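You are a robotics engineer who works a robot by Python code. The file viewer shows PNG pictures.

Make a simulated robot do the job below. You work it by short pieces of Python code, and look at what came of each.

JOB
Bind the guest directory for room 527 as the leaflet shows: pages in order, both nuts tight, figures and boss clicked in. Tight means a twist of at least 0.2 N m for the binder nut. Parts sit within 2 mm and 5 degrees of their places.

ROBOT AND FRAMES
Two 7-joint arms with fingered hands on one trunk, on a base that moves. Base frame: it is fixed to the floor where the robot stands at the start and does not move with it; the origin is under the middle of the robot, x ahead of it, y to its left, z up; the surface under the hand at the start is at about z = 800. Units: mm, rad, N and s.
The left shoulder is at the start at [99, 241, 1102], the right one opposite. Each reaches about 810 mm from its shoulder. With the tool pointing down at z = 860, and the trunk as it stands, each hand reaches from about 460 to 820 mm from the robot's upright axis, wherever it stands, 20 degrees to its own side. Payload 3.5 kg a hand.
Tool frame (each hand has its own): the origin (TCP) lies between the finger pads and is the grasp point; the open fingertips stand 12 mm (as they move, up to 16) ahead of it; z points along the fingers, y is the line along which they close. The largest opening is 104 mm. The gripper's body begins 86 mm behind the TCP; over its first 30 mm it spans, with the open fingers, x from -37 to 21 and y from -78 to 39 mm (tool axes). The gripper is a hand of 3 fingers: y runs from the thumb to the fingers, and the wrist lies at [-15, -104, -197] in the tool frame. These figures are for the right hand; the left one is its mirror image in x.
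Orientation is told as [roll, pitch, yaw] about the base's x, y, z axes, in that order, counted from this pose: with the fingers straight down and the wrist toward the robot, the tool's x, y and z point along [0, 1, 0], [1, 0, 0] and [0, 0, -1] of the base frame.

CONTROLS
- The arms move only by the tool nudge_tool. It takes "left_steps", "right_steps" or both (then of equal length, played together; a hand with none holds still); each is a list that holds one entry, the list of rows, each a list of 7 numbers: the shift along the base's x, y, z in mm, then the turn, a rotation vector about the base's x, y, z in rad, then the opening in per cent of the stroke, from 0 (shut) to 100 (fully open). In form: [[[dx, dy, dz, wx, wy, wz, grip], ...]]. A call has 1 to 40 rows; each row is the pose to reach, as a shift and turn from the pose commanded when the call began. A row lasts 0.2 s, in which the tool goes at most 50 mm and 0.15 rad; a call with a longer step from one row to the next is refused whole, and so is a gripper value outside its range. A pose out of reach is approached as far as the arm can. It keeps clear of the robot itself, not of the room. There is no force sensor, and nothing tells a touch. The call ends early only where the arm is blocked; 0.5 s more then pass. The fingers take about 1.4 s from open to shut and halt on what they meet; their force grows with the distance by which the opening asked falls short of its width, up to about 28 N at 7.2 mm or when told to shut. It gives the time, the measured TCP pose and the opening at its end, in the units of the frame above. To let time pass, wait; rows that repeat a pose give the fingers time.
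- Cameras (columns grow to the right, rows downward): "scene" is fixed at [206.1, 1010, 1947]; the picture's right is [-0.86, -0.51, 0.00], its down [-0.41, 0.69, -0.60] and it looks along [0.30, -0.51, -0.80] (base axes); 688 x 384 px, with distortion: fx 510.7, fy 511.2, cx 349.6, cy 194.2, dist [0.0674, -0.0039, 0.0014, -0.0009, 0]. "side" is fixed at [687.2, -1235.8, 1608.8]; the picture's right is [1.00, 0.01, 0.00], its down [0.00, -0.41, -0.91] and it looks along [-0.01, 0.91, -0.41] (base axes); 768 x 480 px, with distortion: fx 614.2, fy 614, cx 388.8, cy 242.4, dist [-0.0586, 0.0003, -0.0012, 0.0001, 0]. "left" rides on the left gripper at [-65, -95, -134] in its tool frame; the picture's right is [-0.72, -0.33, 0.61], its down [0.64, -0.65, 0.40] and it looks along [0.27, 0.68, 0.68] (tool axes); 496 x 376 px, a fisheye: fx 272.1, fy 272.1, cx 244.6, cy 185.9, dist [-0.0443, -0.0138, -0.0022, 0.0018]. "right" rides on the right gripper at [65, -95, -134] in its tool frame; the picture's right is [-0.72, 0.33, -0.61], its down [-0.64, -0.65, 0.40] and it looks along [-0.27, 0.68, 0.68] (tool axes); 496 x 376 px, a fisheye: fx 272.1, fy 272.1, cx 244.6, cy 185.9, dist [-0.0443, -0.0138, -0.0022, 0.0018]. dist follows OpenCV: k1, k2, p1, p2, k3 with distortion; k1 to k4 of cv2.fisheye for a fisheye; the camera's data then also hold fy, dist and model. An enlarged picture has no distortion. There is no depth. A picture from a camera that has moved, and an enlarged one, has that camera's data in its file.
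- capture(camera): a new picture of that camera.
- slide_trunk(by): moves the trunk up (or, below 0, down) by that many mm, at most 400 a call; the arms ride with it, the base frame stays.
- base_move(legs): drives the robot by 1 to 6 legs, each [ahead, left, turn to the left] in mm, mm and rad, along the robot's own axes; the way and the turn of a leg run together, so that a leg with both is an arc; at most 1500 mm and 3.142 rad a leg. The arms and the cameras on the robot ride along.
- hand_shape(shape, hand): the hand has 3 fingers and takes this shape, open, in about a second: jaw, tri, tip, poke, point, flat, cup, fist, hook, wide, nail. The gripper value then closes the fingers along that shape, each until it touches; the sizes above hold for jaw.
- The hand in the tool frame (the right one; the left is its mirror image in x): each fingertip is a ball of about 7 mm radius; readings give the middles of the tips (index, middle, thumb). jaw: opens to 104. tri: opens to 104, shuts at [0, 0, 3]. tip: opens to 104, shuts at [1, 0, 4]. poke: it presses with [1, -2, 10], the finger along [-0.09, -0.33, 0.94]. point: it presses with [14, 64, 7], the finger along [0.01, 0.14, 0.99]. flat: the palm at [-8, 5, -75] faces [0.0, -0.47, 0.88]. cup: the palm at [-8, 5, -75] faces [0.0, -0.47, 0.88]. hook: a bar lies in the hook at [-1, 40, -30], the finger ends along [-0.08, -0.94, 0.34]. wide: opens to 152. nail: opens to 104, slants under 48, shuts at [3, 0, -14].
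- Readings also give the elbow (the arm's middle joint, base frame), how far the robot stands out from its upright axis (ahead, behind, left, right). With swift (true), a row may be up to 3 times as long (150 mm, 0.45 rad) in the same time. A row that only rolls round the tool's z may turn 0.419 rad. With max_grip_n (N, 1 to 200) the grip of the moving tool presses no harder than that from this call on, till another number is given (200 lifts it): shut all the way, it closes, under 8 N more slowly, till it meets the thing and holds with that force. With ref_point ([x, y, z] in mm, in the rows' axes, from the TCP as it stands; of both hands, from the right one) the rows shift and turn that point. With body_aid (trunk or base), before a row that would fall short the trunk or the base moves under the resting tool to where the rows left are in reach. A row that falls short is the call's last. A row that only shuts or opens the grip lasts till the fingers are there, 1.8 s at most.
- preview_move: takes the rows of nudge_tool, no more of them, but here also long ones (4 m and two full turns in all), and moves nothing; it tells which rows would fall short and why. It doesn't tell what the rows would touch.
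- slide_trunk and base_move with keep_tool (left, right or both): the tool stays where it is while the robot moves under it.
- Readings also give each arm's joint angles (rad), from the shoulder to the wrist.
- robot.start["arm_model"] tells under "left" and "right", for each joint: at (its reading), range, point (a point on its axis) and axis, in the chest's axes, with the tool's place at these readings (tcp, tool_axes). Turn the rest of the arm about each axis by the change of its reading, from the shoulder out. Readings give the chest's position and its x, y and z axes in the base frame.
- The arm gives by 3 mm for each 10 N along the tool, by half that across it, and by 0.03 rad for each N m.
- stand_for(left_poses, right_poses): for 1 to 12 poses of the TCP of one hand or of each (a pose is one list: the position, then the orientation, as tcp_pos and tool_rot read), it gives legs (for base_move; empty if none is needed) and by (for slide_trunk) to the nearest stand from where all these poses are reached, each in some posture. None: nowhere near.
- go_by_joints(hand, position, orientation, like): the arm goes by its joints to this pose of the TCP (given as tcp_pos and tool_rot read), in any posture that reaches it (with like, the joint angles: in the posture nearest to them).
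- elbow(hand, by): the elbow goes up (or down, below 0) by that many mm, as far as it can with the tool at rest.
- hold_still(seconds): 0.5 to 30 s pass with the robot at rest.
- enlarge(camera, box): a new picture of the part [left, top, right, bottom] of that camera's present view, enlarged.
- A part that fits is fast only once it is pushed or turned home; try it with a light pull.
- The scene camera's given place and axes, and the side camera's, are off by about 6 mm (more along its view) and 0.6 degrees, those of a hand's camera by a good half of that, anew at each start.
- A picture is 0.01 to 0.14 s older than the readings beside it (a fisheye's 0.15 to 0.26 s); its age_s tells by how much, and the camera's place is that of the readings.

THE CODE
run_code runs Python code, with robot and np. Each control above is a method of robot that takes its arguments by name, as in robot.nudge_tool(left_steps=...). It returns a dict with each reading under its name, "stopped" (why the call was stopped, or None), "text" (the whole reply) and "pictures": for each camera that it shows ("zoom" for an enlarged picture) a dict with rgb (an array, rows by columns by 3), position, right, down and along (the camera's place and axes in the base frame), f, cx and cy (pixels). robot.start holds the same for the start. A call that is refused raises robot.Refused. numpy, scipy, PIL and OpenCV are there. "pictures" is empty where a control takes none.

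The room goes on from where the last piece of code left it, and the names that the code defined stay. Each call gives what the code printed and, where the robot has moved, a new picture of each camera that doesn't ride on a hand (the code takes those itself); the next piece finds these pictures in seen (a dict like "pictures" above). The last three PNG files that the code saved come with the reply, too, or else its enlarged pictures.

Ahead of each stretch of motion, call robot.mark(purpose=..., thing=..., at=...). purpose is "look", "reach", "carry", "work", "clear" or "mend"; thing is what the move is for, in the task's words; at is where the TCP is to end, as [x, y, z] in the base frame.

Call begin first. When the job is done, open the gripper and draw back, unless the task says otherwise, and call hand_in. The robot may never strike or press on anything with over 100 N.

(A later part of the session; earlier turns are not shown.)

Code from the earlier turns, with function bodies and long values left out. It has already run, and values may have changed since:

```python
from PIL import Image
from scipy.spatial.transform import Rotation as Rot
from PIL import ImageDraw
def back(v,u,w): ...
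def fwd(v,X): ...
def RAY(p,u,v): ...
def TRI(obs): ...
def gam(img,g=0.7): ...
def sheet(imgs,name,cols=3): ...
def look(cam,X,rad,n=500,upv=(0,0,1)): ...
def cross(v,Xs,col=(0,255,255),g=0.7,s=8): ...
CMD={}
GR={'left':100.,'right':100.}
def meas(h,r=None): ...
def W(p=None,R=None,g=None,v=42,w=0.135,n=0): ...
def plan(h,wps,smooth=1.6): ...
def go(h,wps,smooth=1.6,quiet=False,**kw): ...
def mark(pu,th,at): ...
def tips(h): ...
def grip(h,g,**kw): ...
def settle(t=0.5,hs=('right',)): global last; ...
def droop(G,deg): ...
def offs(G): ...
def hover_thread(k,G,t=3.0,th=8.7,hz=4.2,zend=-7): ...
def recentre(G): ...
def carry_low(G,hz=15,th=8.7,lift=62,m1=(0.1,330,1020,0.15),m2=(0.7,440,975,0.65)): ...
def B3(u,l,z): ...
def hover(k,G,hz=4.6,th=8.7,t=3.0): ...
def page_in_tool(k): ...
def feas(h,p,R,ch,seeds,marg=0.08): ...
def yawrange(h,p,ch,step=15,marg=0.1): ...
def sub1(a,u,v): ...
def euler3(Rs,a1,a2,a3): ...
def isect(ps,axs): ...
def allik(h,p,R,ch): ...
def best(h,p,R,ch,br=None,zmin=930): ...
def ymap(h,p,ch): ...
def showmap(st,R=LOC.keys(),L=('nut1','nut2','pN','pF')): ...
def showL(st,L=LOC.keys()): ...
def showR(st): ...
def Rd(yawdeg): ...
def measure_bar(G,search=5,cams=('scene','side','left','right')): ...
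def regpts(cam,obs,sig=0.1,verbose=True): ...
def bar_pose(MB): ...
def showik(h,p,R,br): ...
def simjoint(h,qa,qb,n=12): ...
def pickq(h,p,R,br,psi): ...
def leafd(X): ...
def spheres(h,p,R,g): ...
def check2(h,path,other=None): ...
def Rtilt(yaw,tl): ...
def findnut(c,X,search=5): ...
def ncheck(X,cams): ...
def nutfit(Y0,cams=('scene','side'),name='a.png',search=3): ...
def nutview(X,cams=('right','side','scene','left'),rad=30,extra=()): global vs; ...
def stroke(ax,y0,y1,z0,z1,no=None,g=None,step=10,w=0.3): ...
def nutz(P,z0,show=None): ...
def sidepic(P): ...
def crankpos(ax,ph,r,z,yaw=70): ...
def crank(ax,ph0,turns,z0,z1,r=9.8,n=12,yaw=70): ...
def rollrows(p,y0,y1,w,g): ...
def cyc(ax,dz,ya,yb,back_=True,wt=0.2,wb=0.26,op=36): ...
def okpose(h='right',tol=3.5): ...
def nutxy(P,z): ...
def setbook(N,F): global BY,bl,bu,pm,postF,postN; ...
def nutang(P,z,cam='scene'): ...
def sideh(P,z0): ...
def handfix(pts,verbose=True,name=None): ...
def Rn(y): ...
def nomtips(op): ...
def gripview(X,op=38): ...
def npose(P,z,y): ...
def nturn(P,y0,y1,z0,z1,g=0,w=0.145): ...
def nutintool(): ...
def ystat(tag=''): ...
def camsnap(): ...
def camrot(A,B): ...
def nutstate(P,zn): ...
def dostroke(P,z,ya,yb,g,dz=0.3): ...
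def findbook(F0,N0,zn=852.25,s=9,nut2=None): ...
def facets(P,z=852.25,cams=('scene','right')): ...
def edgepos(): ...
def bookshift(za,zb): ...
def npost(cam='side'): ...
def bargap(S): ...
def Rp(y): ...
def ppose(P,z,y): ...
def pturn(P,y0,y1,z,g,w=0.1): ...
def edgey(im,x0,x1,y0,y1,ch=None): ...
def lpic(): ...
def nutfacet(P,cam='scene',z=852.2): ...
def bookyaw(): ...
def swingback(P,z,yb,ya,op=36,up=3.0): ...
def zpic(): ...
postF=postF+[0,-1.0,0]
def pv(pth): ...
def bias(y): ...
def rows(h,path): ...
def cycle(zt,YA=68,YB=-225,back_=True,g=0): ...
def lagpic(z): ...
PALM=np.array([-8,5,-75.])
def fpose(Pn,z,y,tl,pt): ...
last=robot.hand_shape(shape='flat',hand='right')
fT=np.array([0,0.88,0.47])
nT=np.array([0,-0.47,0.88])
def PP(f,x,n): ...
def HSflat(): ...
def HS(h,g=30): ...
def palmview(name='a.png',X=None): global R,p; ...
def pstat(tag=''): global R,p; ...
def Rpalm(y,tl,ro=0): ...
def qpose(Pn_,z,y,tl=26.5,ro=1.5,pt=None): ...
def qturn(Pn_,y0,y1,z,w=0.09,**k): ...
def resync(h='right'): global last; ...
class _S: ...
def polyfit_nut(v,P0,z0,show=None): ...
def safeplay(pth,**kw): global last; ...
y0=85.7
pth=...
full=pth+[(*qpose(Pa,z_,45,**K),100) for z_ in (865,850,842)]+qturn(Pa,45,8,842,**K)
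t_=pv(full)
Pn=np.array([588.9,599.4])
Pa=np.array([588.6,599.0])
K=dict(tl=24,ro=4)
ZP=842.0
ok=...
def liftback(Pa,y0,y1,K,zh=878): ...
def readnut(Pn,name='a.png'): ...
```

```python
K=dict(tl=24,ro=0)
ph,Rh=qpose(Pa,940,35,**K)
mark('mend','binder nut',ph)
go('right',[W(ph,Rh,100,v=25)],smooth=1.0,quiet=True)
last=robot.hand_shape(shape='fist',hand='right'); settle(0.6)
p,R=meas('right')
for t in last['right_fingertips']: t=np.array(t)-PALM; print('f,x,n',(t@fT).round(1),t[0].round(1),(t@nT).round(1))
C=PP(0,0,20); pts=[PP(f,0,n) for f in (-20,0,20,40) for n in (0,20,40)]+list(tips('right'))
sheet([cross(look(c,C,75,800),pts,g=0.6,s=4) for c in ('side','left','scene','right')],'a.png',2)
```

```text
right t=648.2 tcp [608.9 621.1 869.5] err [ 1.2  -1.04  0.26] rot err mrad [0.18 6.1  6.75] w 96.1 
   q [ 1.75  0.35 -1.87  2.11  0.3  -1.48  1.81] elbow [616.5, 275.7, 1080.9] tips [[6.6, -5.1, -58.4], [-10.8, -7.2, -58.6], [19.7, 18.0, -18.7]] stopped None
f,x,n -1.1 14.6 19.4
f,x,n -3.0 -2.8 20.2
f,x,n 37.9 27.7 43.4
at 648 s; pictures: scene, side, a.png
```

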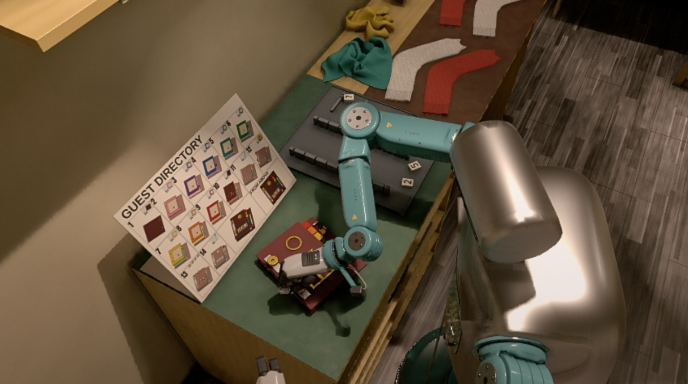

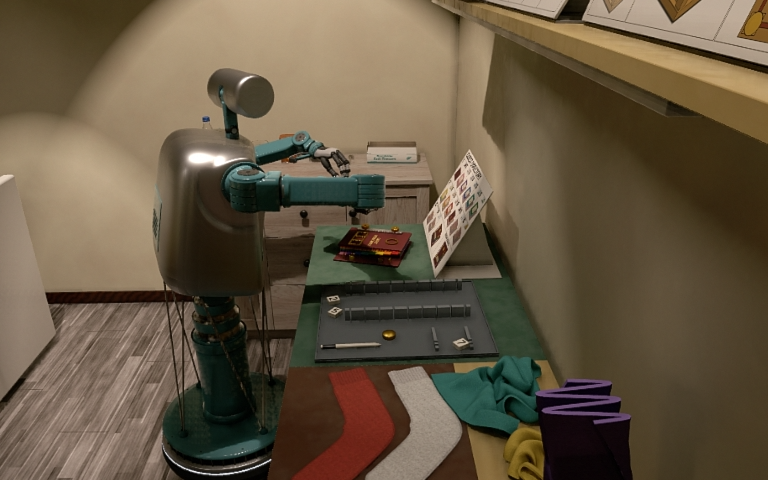

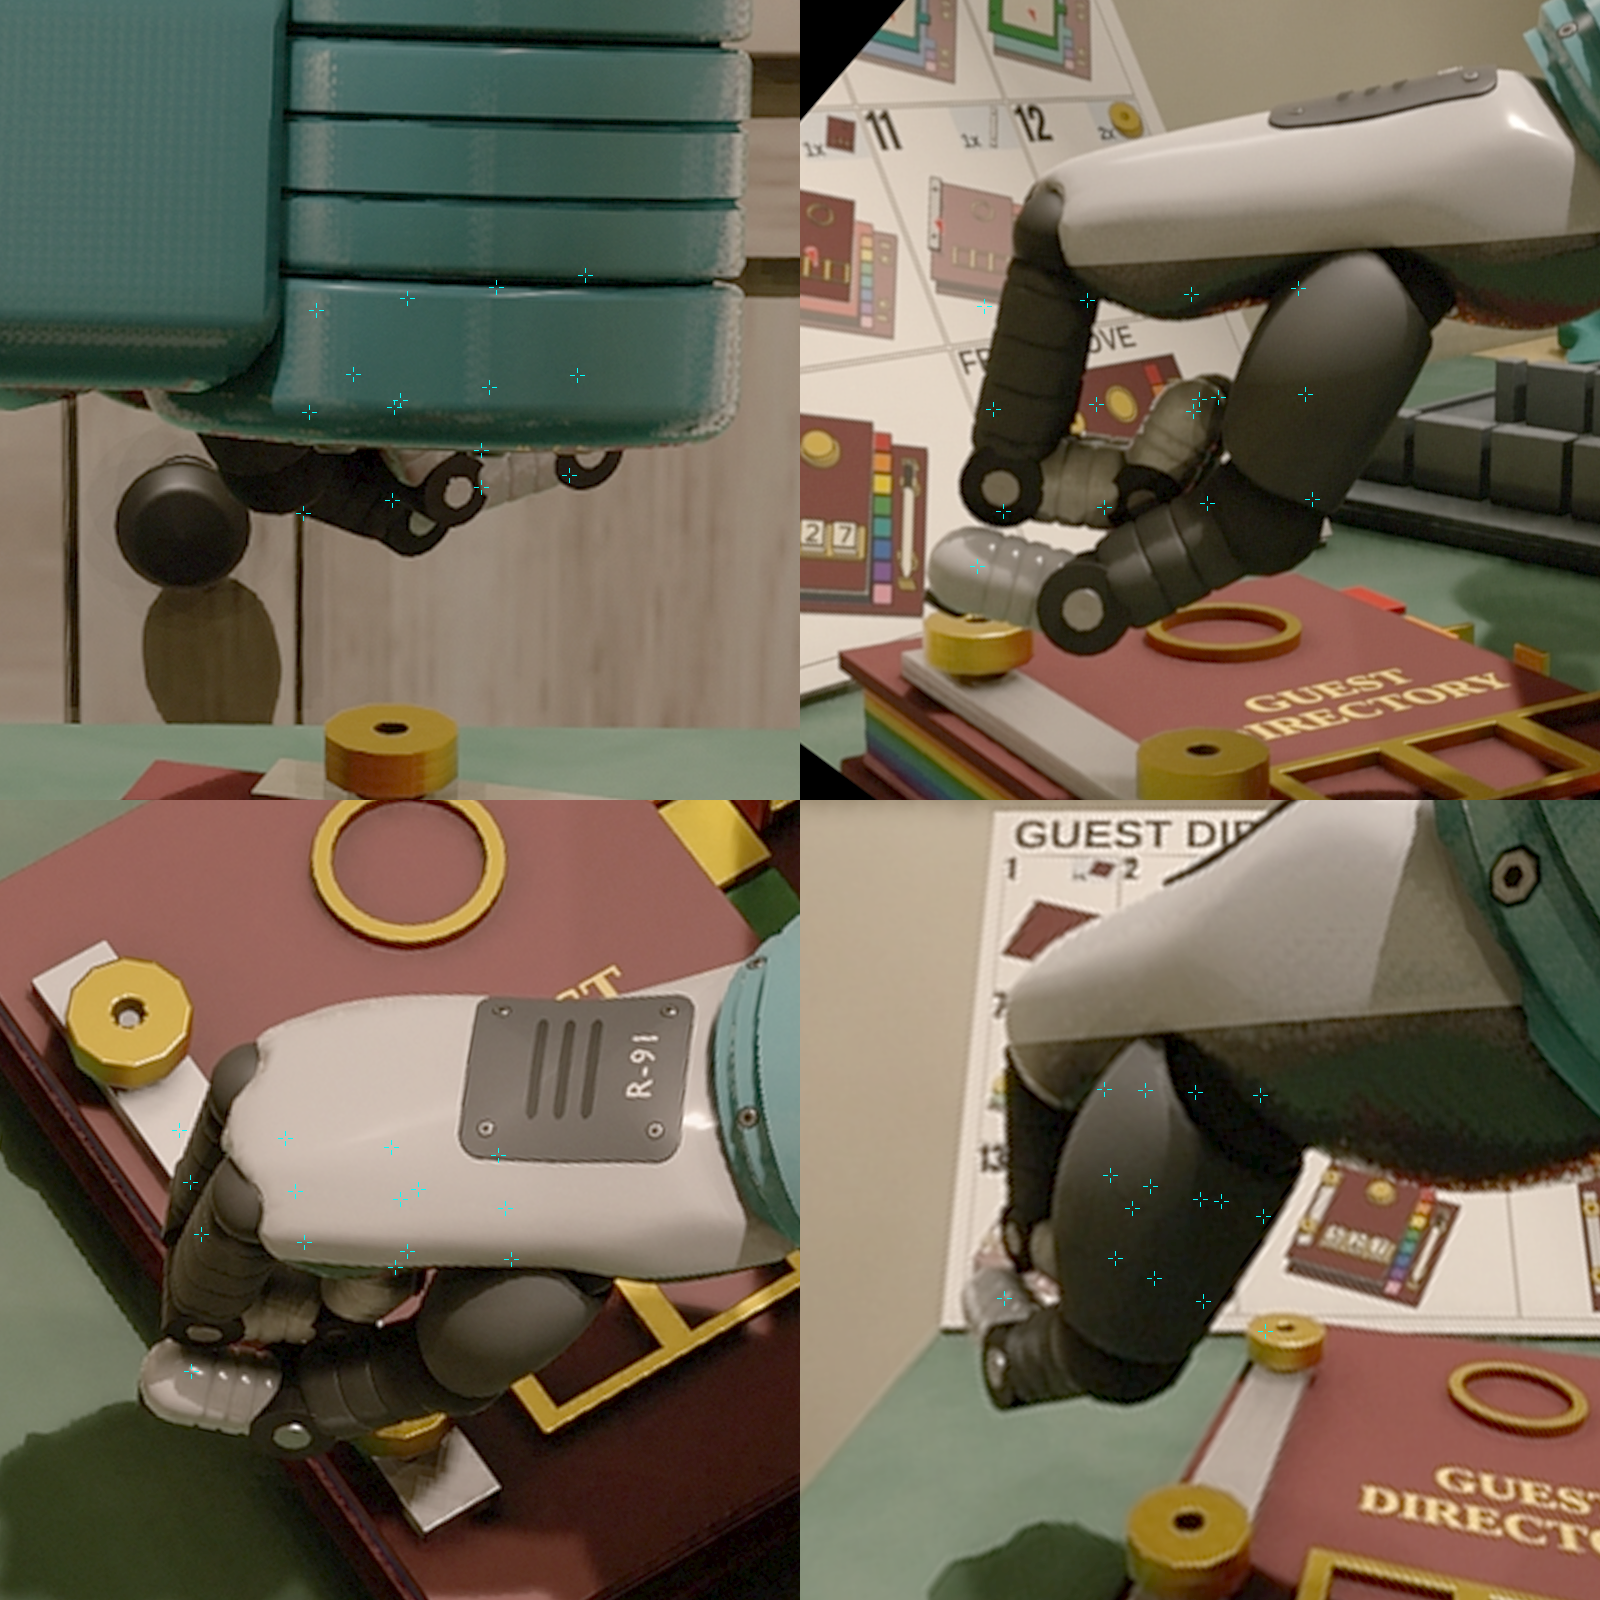

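```python
last=robot.hand_shape(shape='hook',hand='right'); GR['right']=100; print(last['right_fingertips'])
grip('right',0,max_grip_n=15,quiet=True); settle(0.5)
p,R=meas('right')
for t in last['right_fingertips']: t=np.array(t)-PALM; print('f,x,n',(t@fT).round(1),t[0].round(1),(t@nT).round(1))
C=PP(10,0,20); pts=[PP(f,0,n) for f in (-20,0,20,40) for n in (0,20,40)]+list(tips('right'))
HV={c:look(c,C,60,800) for c in ('side','left','scene','right')}
sheet([cross(HV[c],pts,g=0.55,s=4) for c in HV],'a.png',2)
```

```text
[[8.0, 34.6, -14.9], [-10.9, 39.3, -8.3], [48.1, 50.2, -42.9]]
right t=652.3 tcp [608.9 621.  869.5] err [ 1.2  -1.14  0.26] rot err mrad [0.18 6.1  6.75] w 0.8 
   q [ 1.75  0.35 -1.87  2.11  0.3  -1.48  1.81] elbow [616.5, 275.7, 1080.9] tips [[6.7, 3.0, -54.0], [-9.5, 3.1, -51.5], [39.4, 52.8, -43.0]] stopped None
f,x,n 8.1 14.7 19.4
f,x,n 9.4 -1.5 21.6
f,x,n 57.1 47.4 5.7
at 652 s; pictures: scene, side, a.png
```

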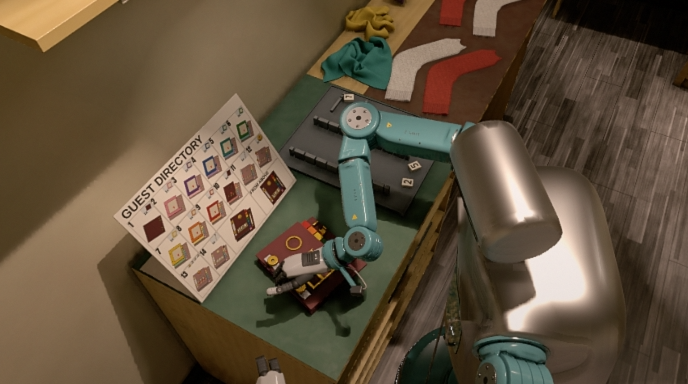

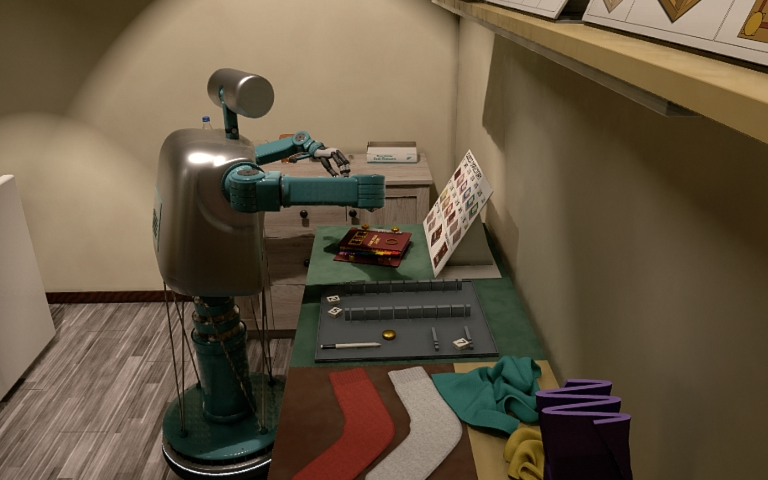

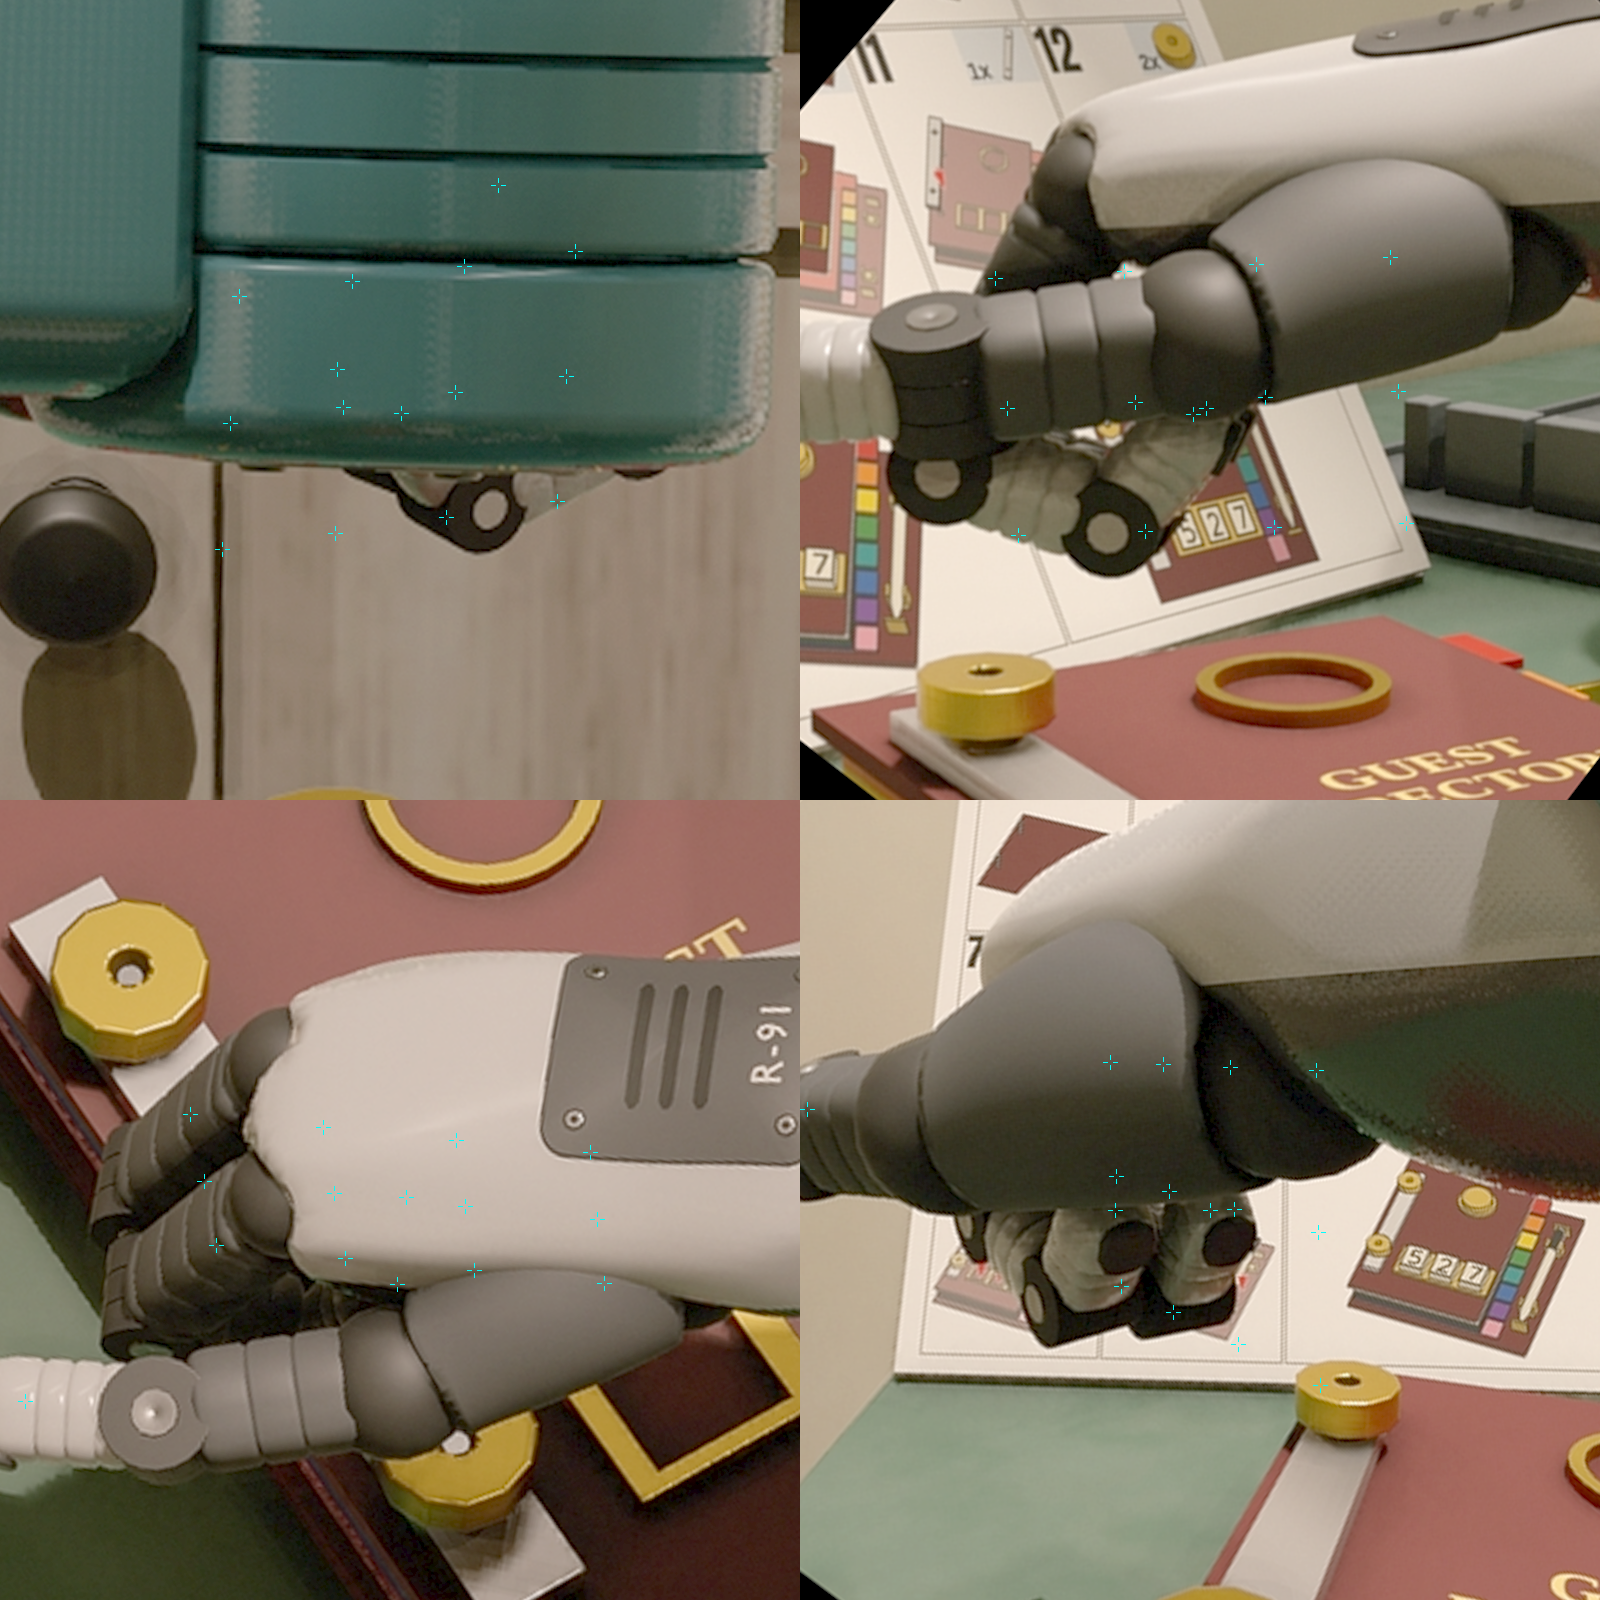

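```python
p,R=meas('right')
def tool(X): return R.T@(X-p)
def onx(v,u,w,x):
    o,d=RAY(*back(v,u,w)); o=tool(o); d=R.T@d; return o+d*(x-o[0])/d[0]
X,e=TRI([back(HV['left'],306,532),back(HV['right'],233,502)]); print('idx DIP',tool(X).round(1),e)
X,e=TRI([back(HV['left'],137,479),back(HV['right'],170,421)]); print('idx PIP',tool(X).round(1),e)
for x in (14,16): print('left only',x,onx(HV['left'],306,532,x).round(1),onx(HV['left'],137,479,x+2).round(1),'right',onx(HV['right'],233,502,x).round(1))
print('mid DIP side',onx(HV['side'],489,510,-17.5).round(1))
C=p+R@np.array([-1,20,-35])
V=look('right',C,26,900,upv=tuple(-R[:,2])); im=Image.fromarray(gam(V['rgb'],0.45)); d=ImageDraw.Draw(im)
for x in (14,7,-1,-10,-18):
    for (y_,z_) in ((8,-32),(8,-24)):
        u,w=fwd(V,p+R@np.array([x,y_,z_]))[0]; d.ellipse([u-2,w-2,u+2,w+2],fill=(0,255,255)); d.text((u+4,w-5),'%d,%d,%d'%(x,y_,z_),fill=(0,255,255))
V2=look('left',C,30,900,upv=tuple(-R[:,2])); V3=look('side',C,30,900,upv=tuple(-R[:,2]))
sheet([np.array(im),gam(V2['rgb'],0.45)],'a.png',2); Image.fromarray(gam(V3['rgb'],0.5)).save('b.png')
```

```text
idx DIP [ 15.5   6.9 -35.1] [0.1 0.1]
idx PIP [ 17.4  32.  -31.9] [0.06 0.06]
left only 14 [ 14.    7.  -34.6] [ 16.   32.2 -31.4] right [ 14.   10.1 -32.1]
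left only 16 [ 16.    6.8 -35.2] [ 18.   31.8 -32. ] right [ 16.    5.8 -36.3]
mid DIP side [-17.5   6.7 -33.5]
at 652 s; pictures: a.png, b.png
```

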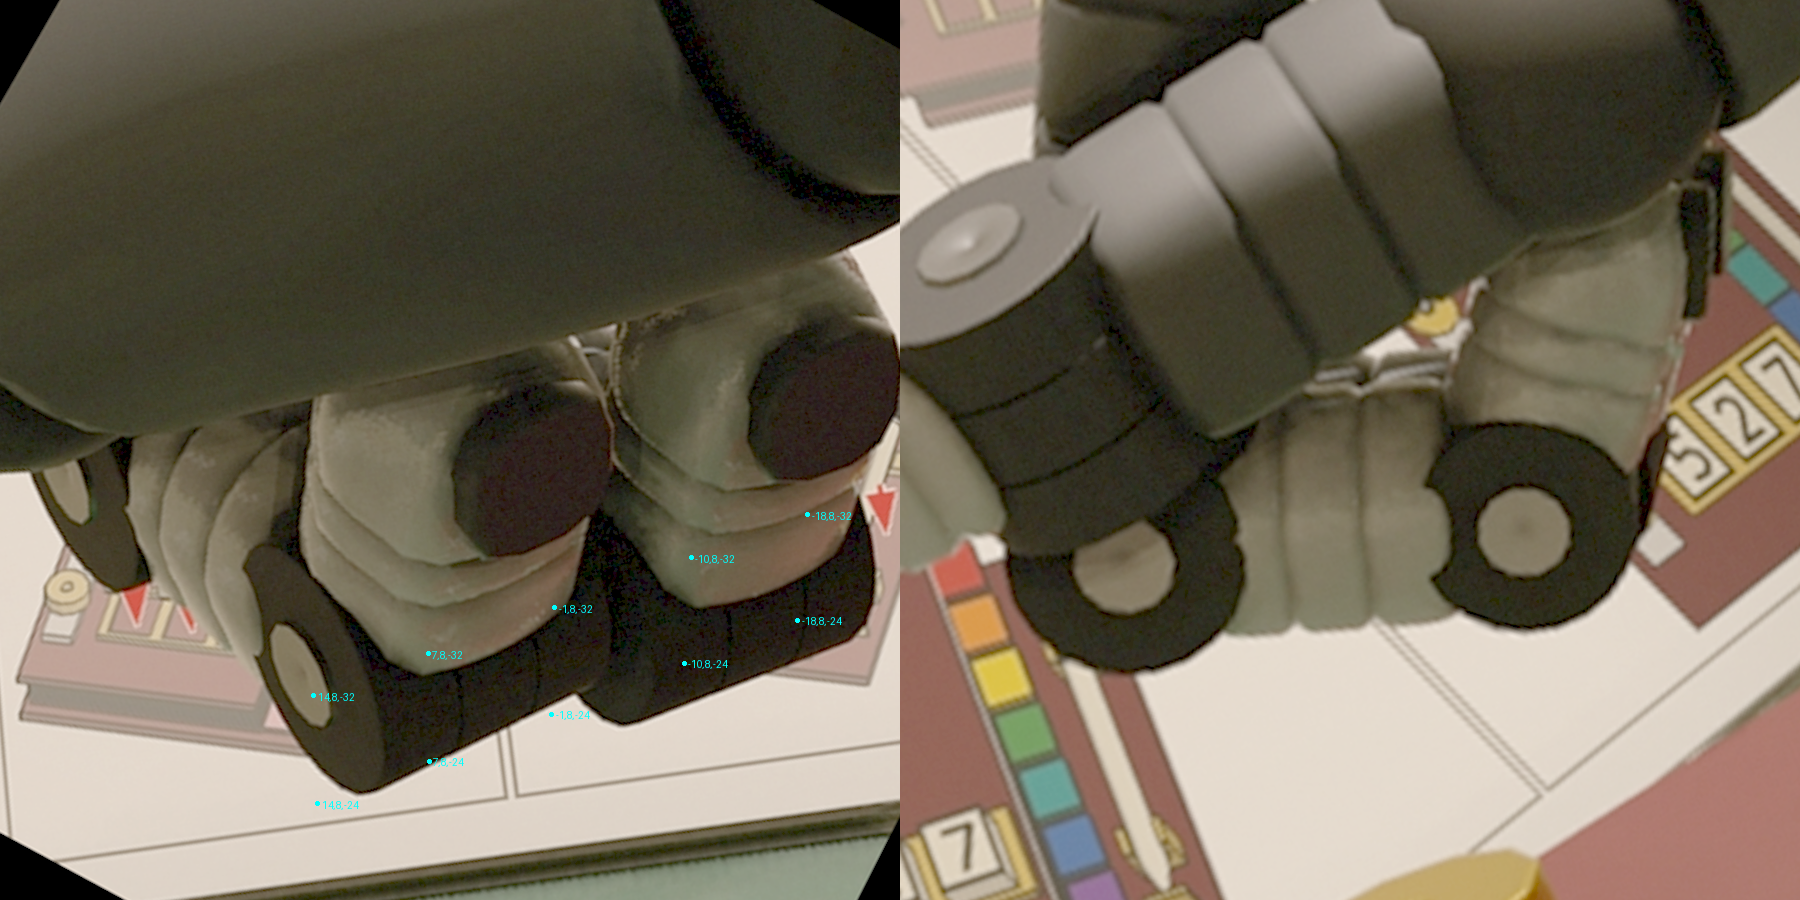

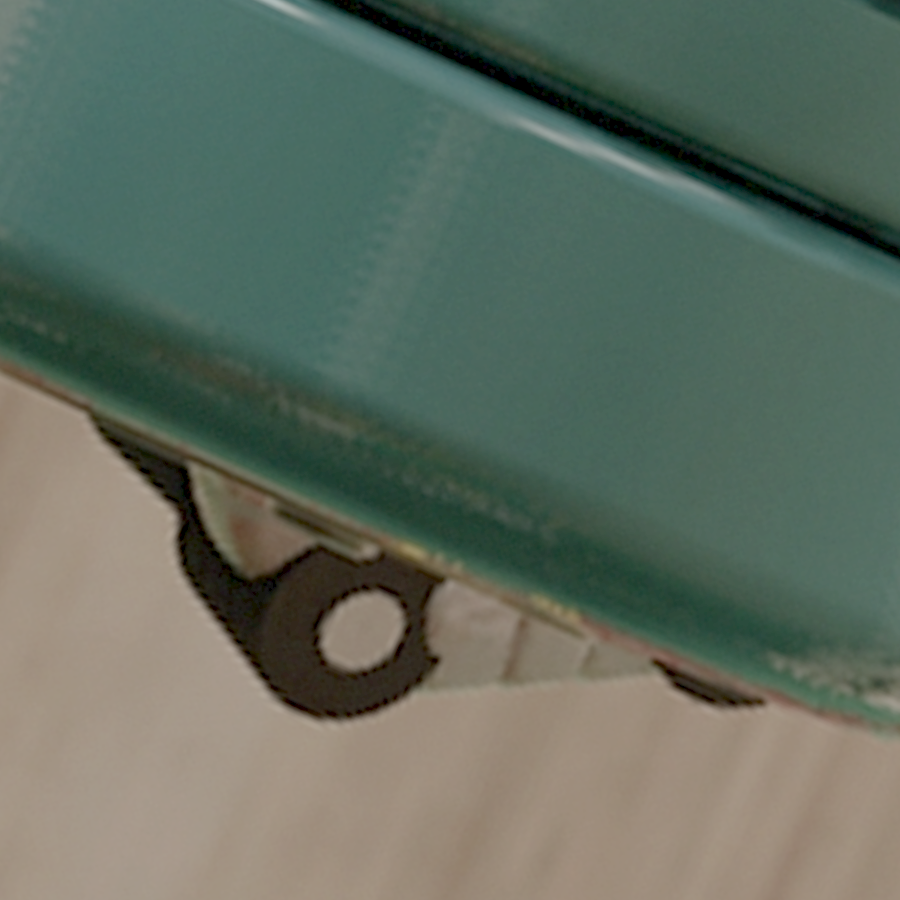

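```python
KP=np.array([-1.0,20,-25.3]); KK=dict(tl=7.3,ro=-4.0,pt=KP)
def kpose(Pn_,z,y,**k): return qpose(Pn_,z,y,**{**KK,**k})
def kturn(Pn_,y0,y1,z,w=0.08,z1=None,**k):
    n=int(np.ceil(abs(np.radians(y1-y0))/w+0.8)); s=np.r_[0.6,np.ones(max(n-2,0)),0.6][:max(n,2)]; f=np.cumsum(s)/s.sum(); z1=z if z1 is None else z1
    return [(*kpose(Pn_,z+(z1-z)*a,y0+(y1-y0)*a,**k),0) for a in f]
def kstat(tag=''):
    global p,R
    p,R=meas('right'); pc,Rc=CMD['right']; a=p+R@KP; b=pc+Rc@KP; e=1000*Rot.from_matrix(R@Rc.T).as_rotvec()
    fw=Rc[:,1]*[1,1,0]; fw/=np.linalg.norm(fw); lf=np.cross([0,0,1],fw)
    print(tag,'t %.1f'%last['time'],'knuckles',a.round(1),'give f,l,z',np.round([(a-b)@fw,(a-b)@lf,(a-b)[2]],1),'roll,pitch,yaw err',np.round([e@fw,e@lf,e[2]],1),'q',np.round(last['right_joint angles'][4:],2),'tips',last['right_fingertips'][:2])
def kview(name='a.png',rad=30):
    X=np.r_[Pn,850]; sheet([cross(look(c,X,rad,700),[np.r_[Pn,852.3]],g=0.55,s=4) for c in ('right','left','side','scene')],name,2)
Pa=Pn.copy(); Y0=70
pth=plan('right',[W(*kpose(Pa,885,Y0-8),0),W(*kpose(Pa,864,Y0),0,v=10)])
t_=pv(pth+[(*kpose(Pa,838,Y0),0)]+kturn(Pa,Y0,0,838)); print(t_)
if 'every' in t_:
    mark('reach','binder nut',kpose(Pa,845,Y0)[0])
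    ok=safeplay(pth,max_grip_n=200); settle(0.5,()); kstat('hover'); kview()
    V=look('right',np.r_[Pn,848],20,700); sh=[]; x5_=polyfit_nut(V,Pn,852.3,sh); sheet(sh,'b.png',1)
```

```text
every row is in reach
hover t 654.9 knuckles [590.4 600.5 863.8] give f,l,z [ 1.5 -1.  -0.2] roll,pitch,yaw err [3.4 0.1 1.8] q [ 0.66 -0.79  1.19] tips [[7.1, 0.1, -65.2], [-10.5, -2.5, -67.6]]
   fit [588.8  599.8  852.47] angle 5.9 h 9.00 score 0.620 [5.9, 5.9, 5.9, 5.9, 5.9]
at 655 s; pictures: scene, side, a.png, b.png
```

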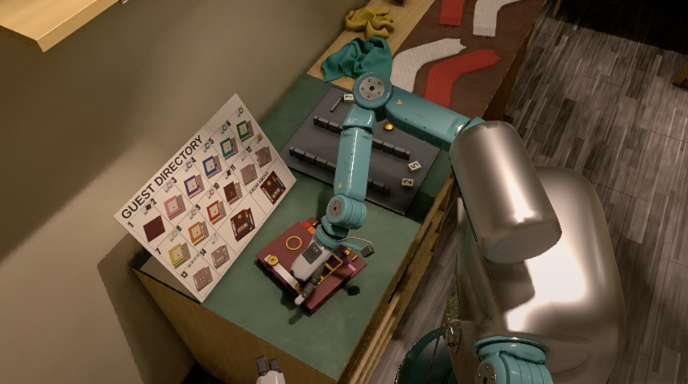

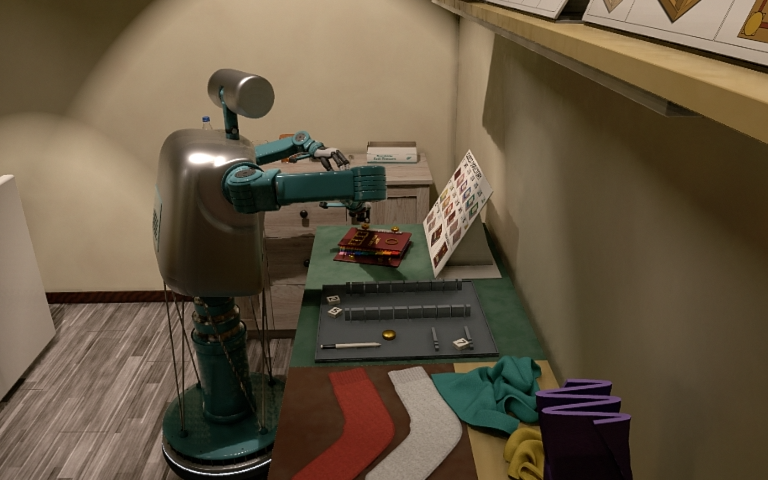

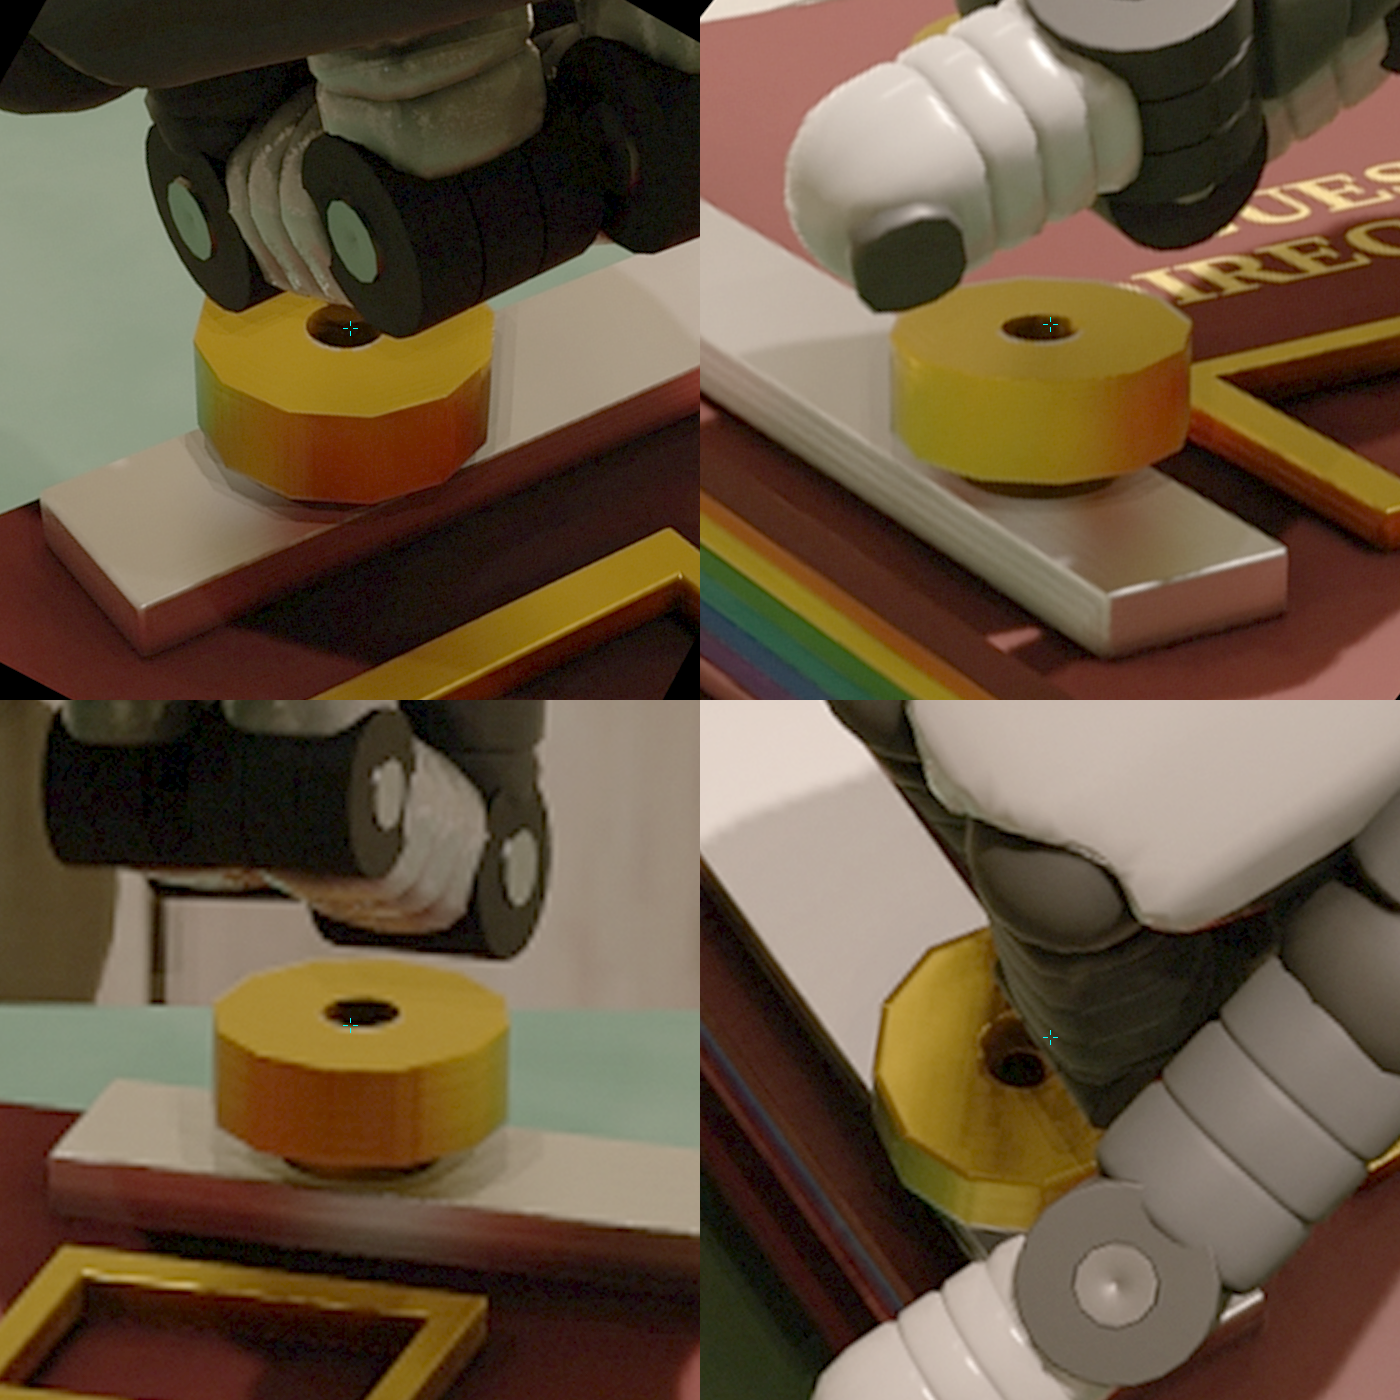

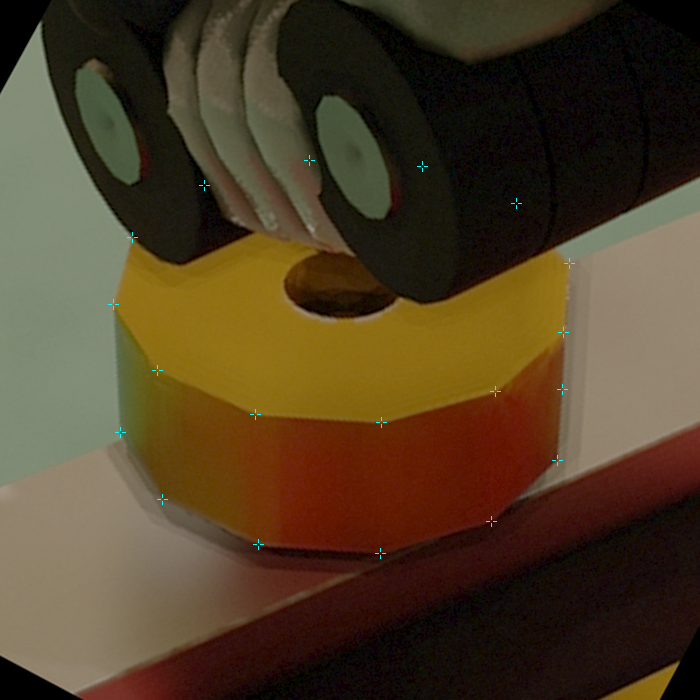

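```python
p,R=meas('right'); X=np.r_[Pn,850]
Vr=look('right',X,30,700); Vs=look('side',X,30,700)
print('idx DIP',onx(Vr,353,240,15.5).round(1),'PIP',onx(Vr,188,218,17.4).round(1))
print('mid DIP',onx(Vs,387,95,-18).round(1),'PIP',onx(Vs,519,163,-19).round(1))
print(last['right_fingertips'])
X2=np.r_[Pn,868]
Vl=look('left',X2,40,800); Vs2=look('side',X2,40,800); Vr2=look('right',X2,40,800); Vc=look('scene',X2,40,800)
sheet([gam(v['rgb'],0.5) for v in (Vr2,Vl,Vs2,Vc)],'a.png',2)
```

```text
idx DIP [ 15.5 -10.4 -51. ] PIP [ 17.4  11.2 -37.4]
mid DIP [-18.   -9.2 -51.7] PIP [-19.   12.8 -34. ]
[[7.1, 0.1, -65.2], [-10.5, -2.5, -67.6], [39.4, 52.8, -43.0]]
at 655 s; pictures: a.png
```

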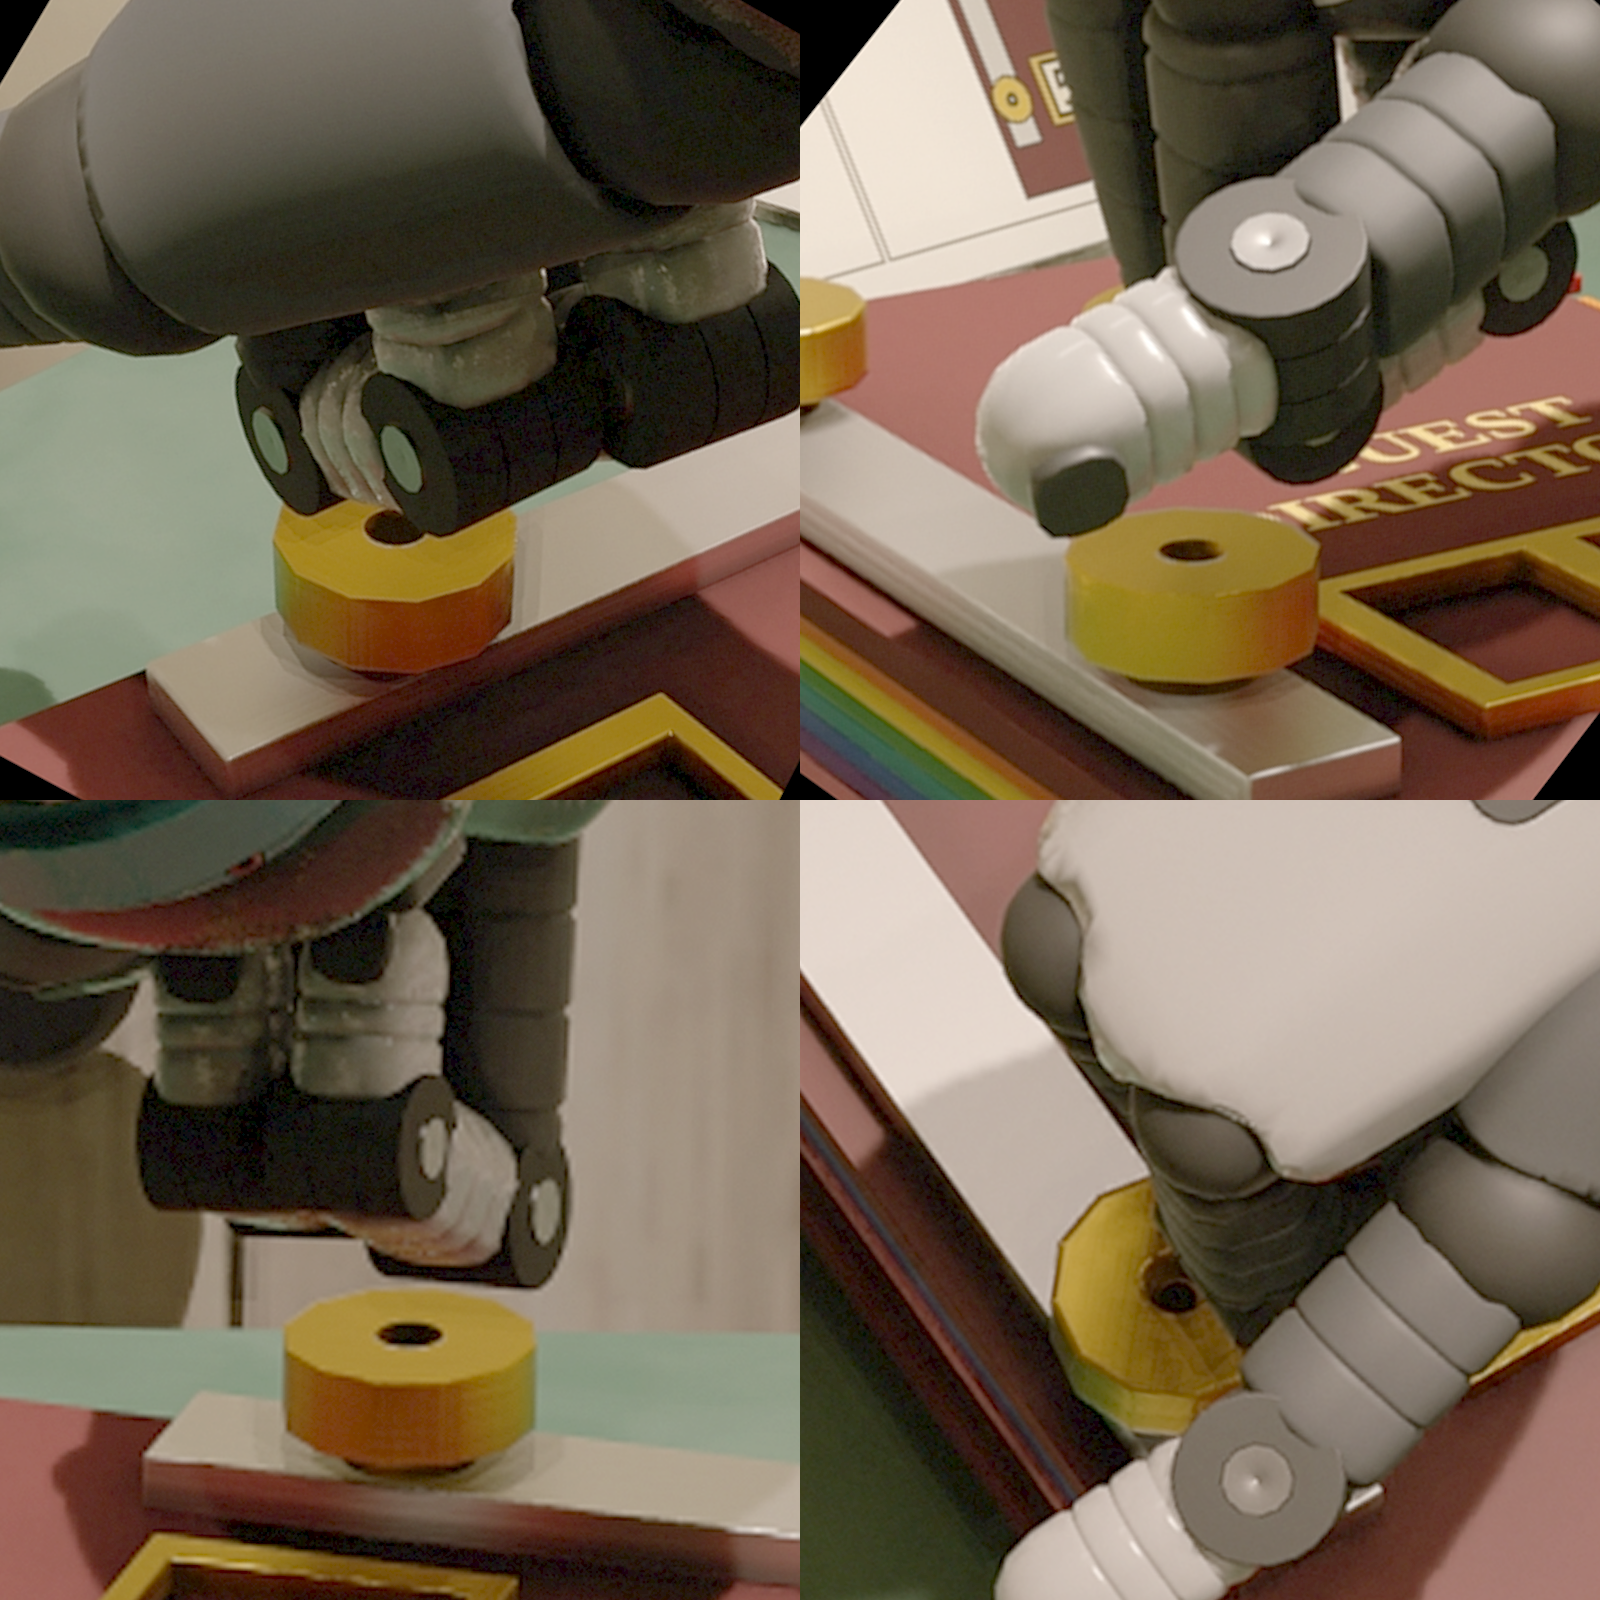

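```python
KP=np.array([-1.0,-3.1,-37.6]); KK=dict(tl=35.5,ro=0.0,pt=KP)
Pn=np.array([589.4,600.0]); Pa=Pn-[0.9,0.4]; Y0=76
pth=plan('right',[W(*kpose(Pa,876,Y0-2,tl=26),0),W(*kpose(Pa,859,Y0),0,v=8)])
full=pth+[(*kpose(Pa,838,Y0),0)]+kturn(Pa,Y0,10,838)
t_=pv(full); print(t_); check2('right',full)
for P_,R_,g_ in pth: print(round((P_+R_@np.array([-10,12.8,-34]))[2]-8,1),end=' ')
if 'every' in t_:
    mark('reach','binder nut',kpose(Pa,845,Y0)[0])
    ok=safeplay(pth); settle(0.5,()); kstat('hover'); kview()
    V=look('right',np.r_[Pn,848],20,700); sh=[]; x5_=polyfit_nut(V,Pn,852.3,sh); sheet(sh,'b.png',1)
```

```text
every row is in reach
leaflet   179  178  176  174  173  173  169  168  165  163  160  158  157  155  154  152  151  151  150  150  150  150  151
zmin      825  827  828  825  818  816  795  795  795  795  795  795  795  795  795  795  795  795  795  795  795  795  795
other     999  999  999  999  999  999  999  999  999  999  999  999  999  999  999  999  999  999  999  999  999  999  999
ikerr       0    0    0    0    0    0    0    0    0    0    0    0    0    0    0    0    0    0    0    0    0    0    0
marg       40   41   43   46   48   50   54   52   49   47   46   44   44   44   44   45   47   49   50   44   39   35   33
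q end [ 0.7   0.09 -1.17  1.85 -0.78 -1.68  1.23] elbow [452. 287. 836.]
865.5 868.2 870.1 866.7 860.0 857.3 hover t 657.1 knuckles [590.1 599.7 858.9] give f,l,z [ 0.5 -1.5 -0.1] roll,pitch,yaw err [2.4 4.6 1.3] q [-0.15 -0.45  1.38] tips [[7.1, 0.1, -65.2], [-10.5, -2.5, -67.6]]
   fit [589.53 600.33 853.01] angle 6.1 h 9.03 score 0.760 [6.1, 5.9, 6.1, 6.1, 5.8]
at 657 s; pictures: scene, side, a.png, b.png
```

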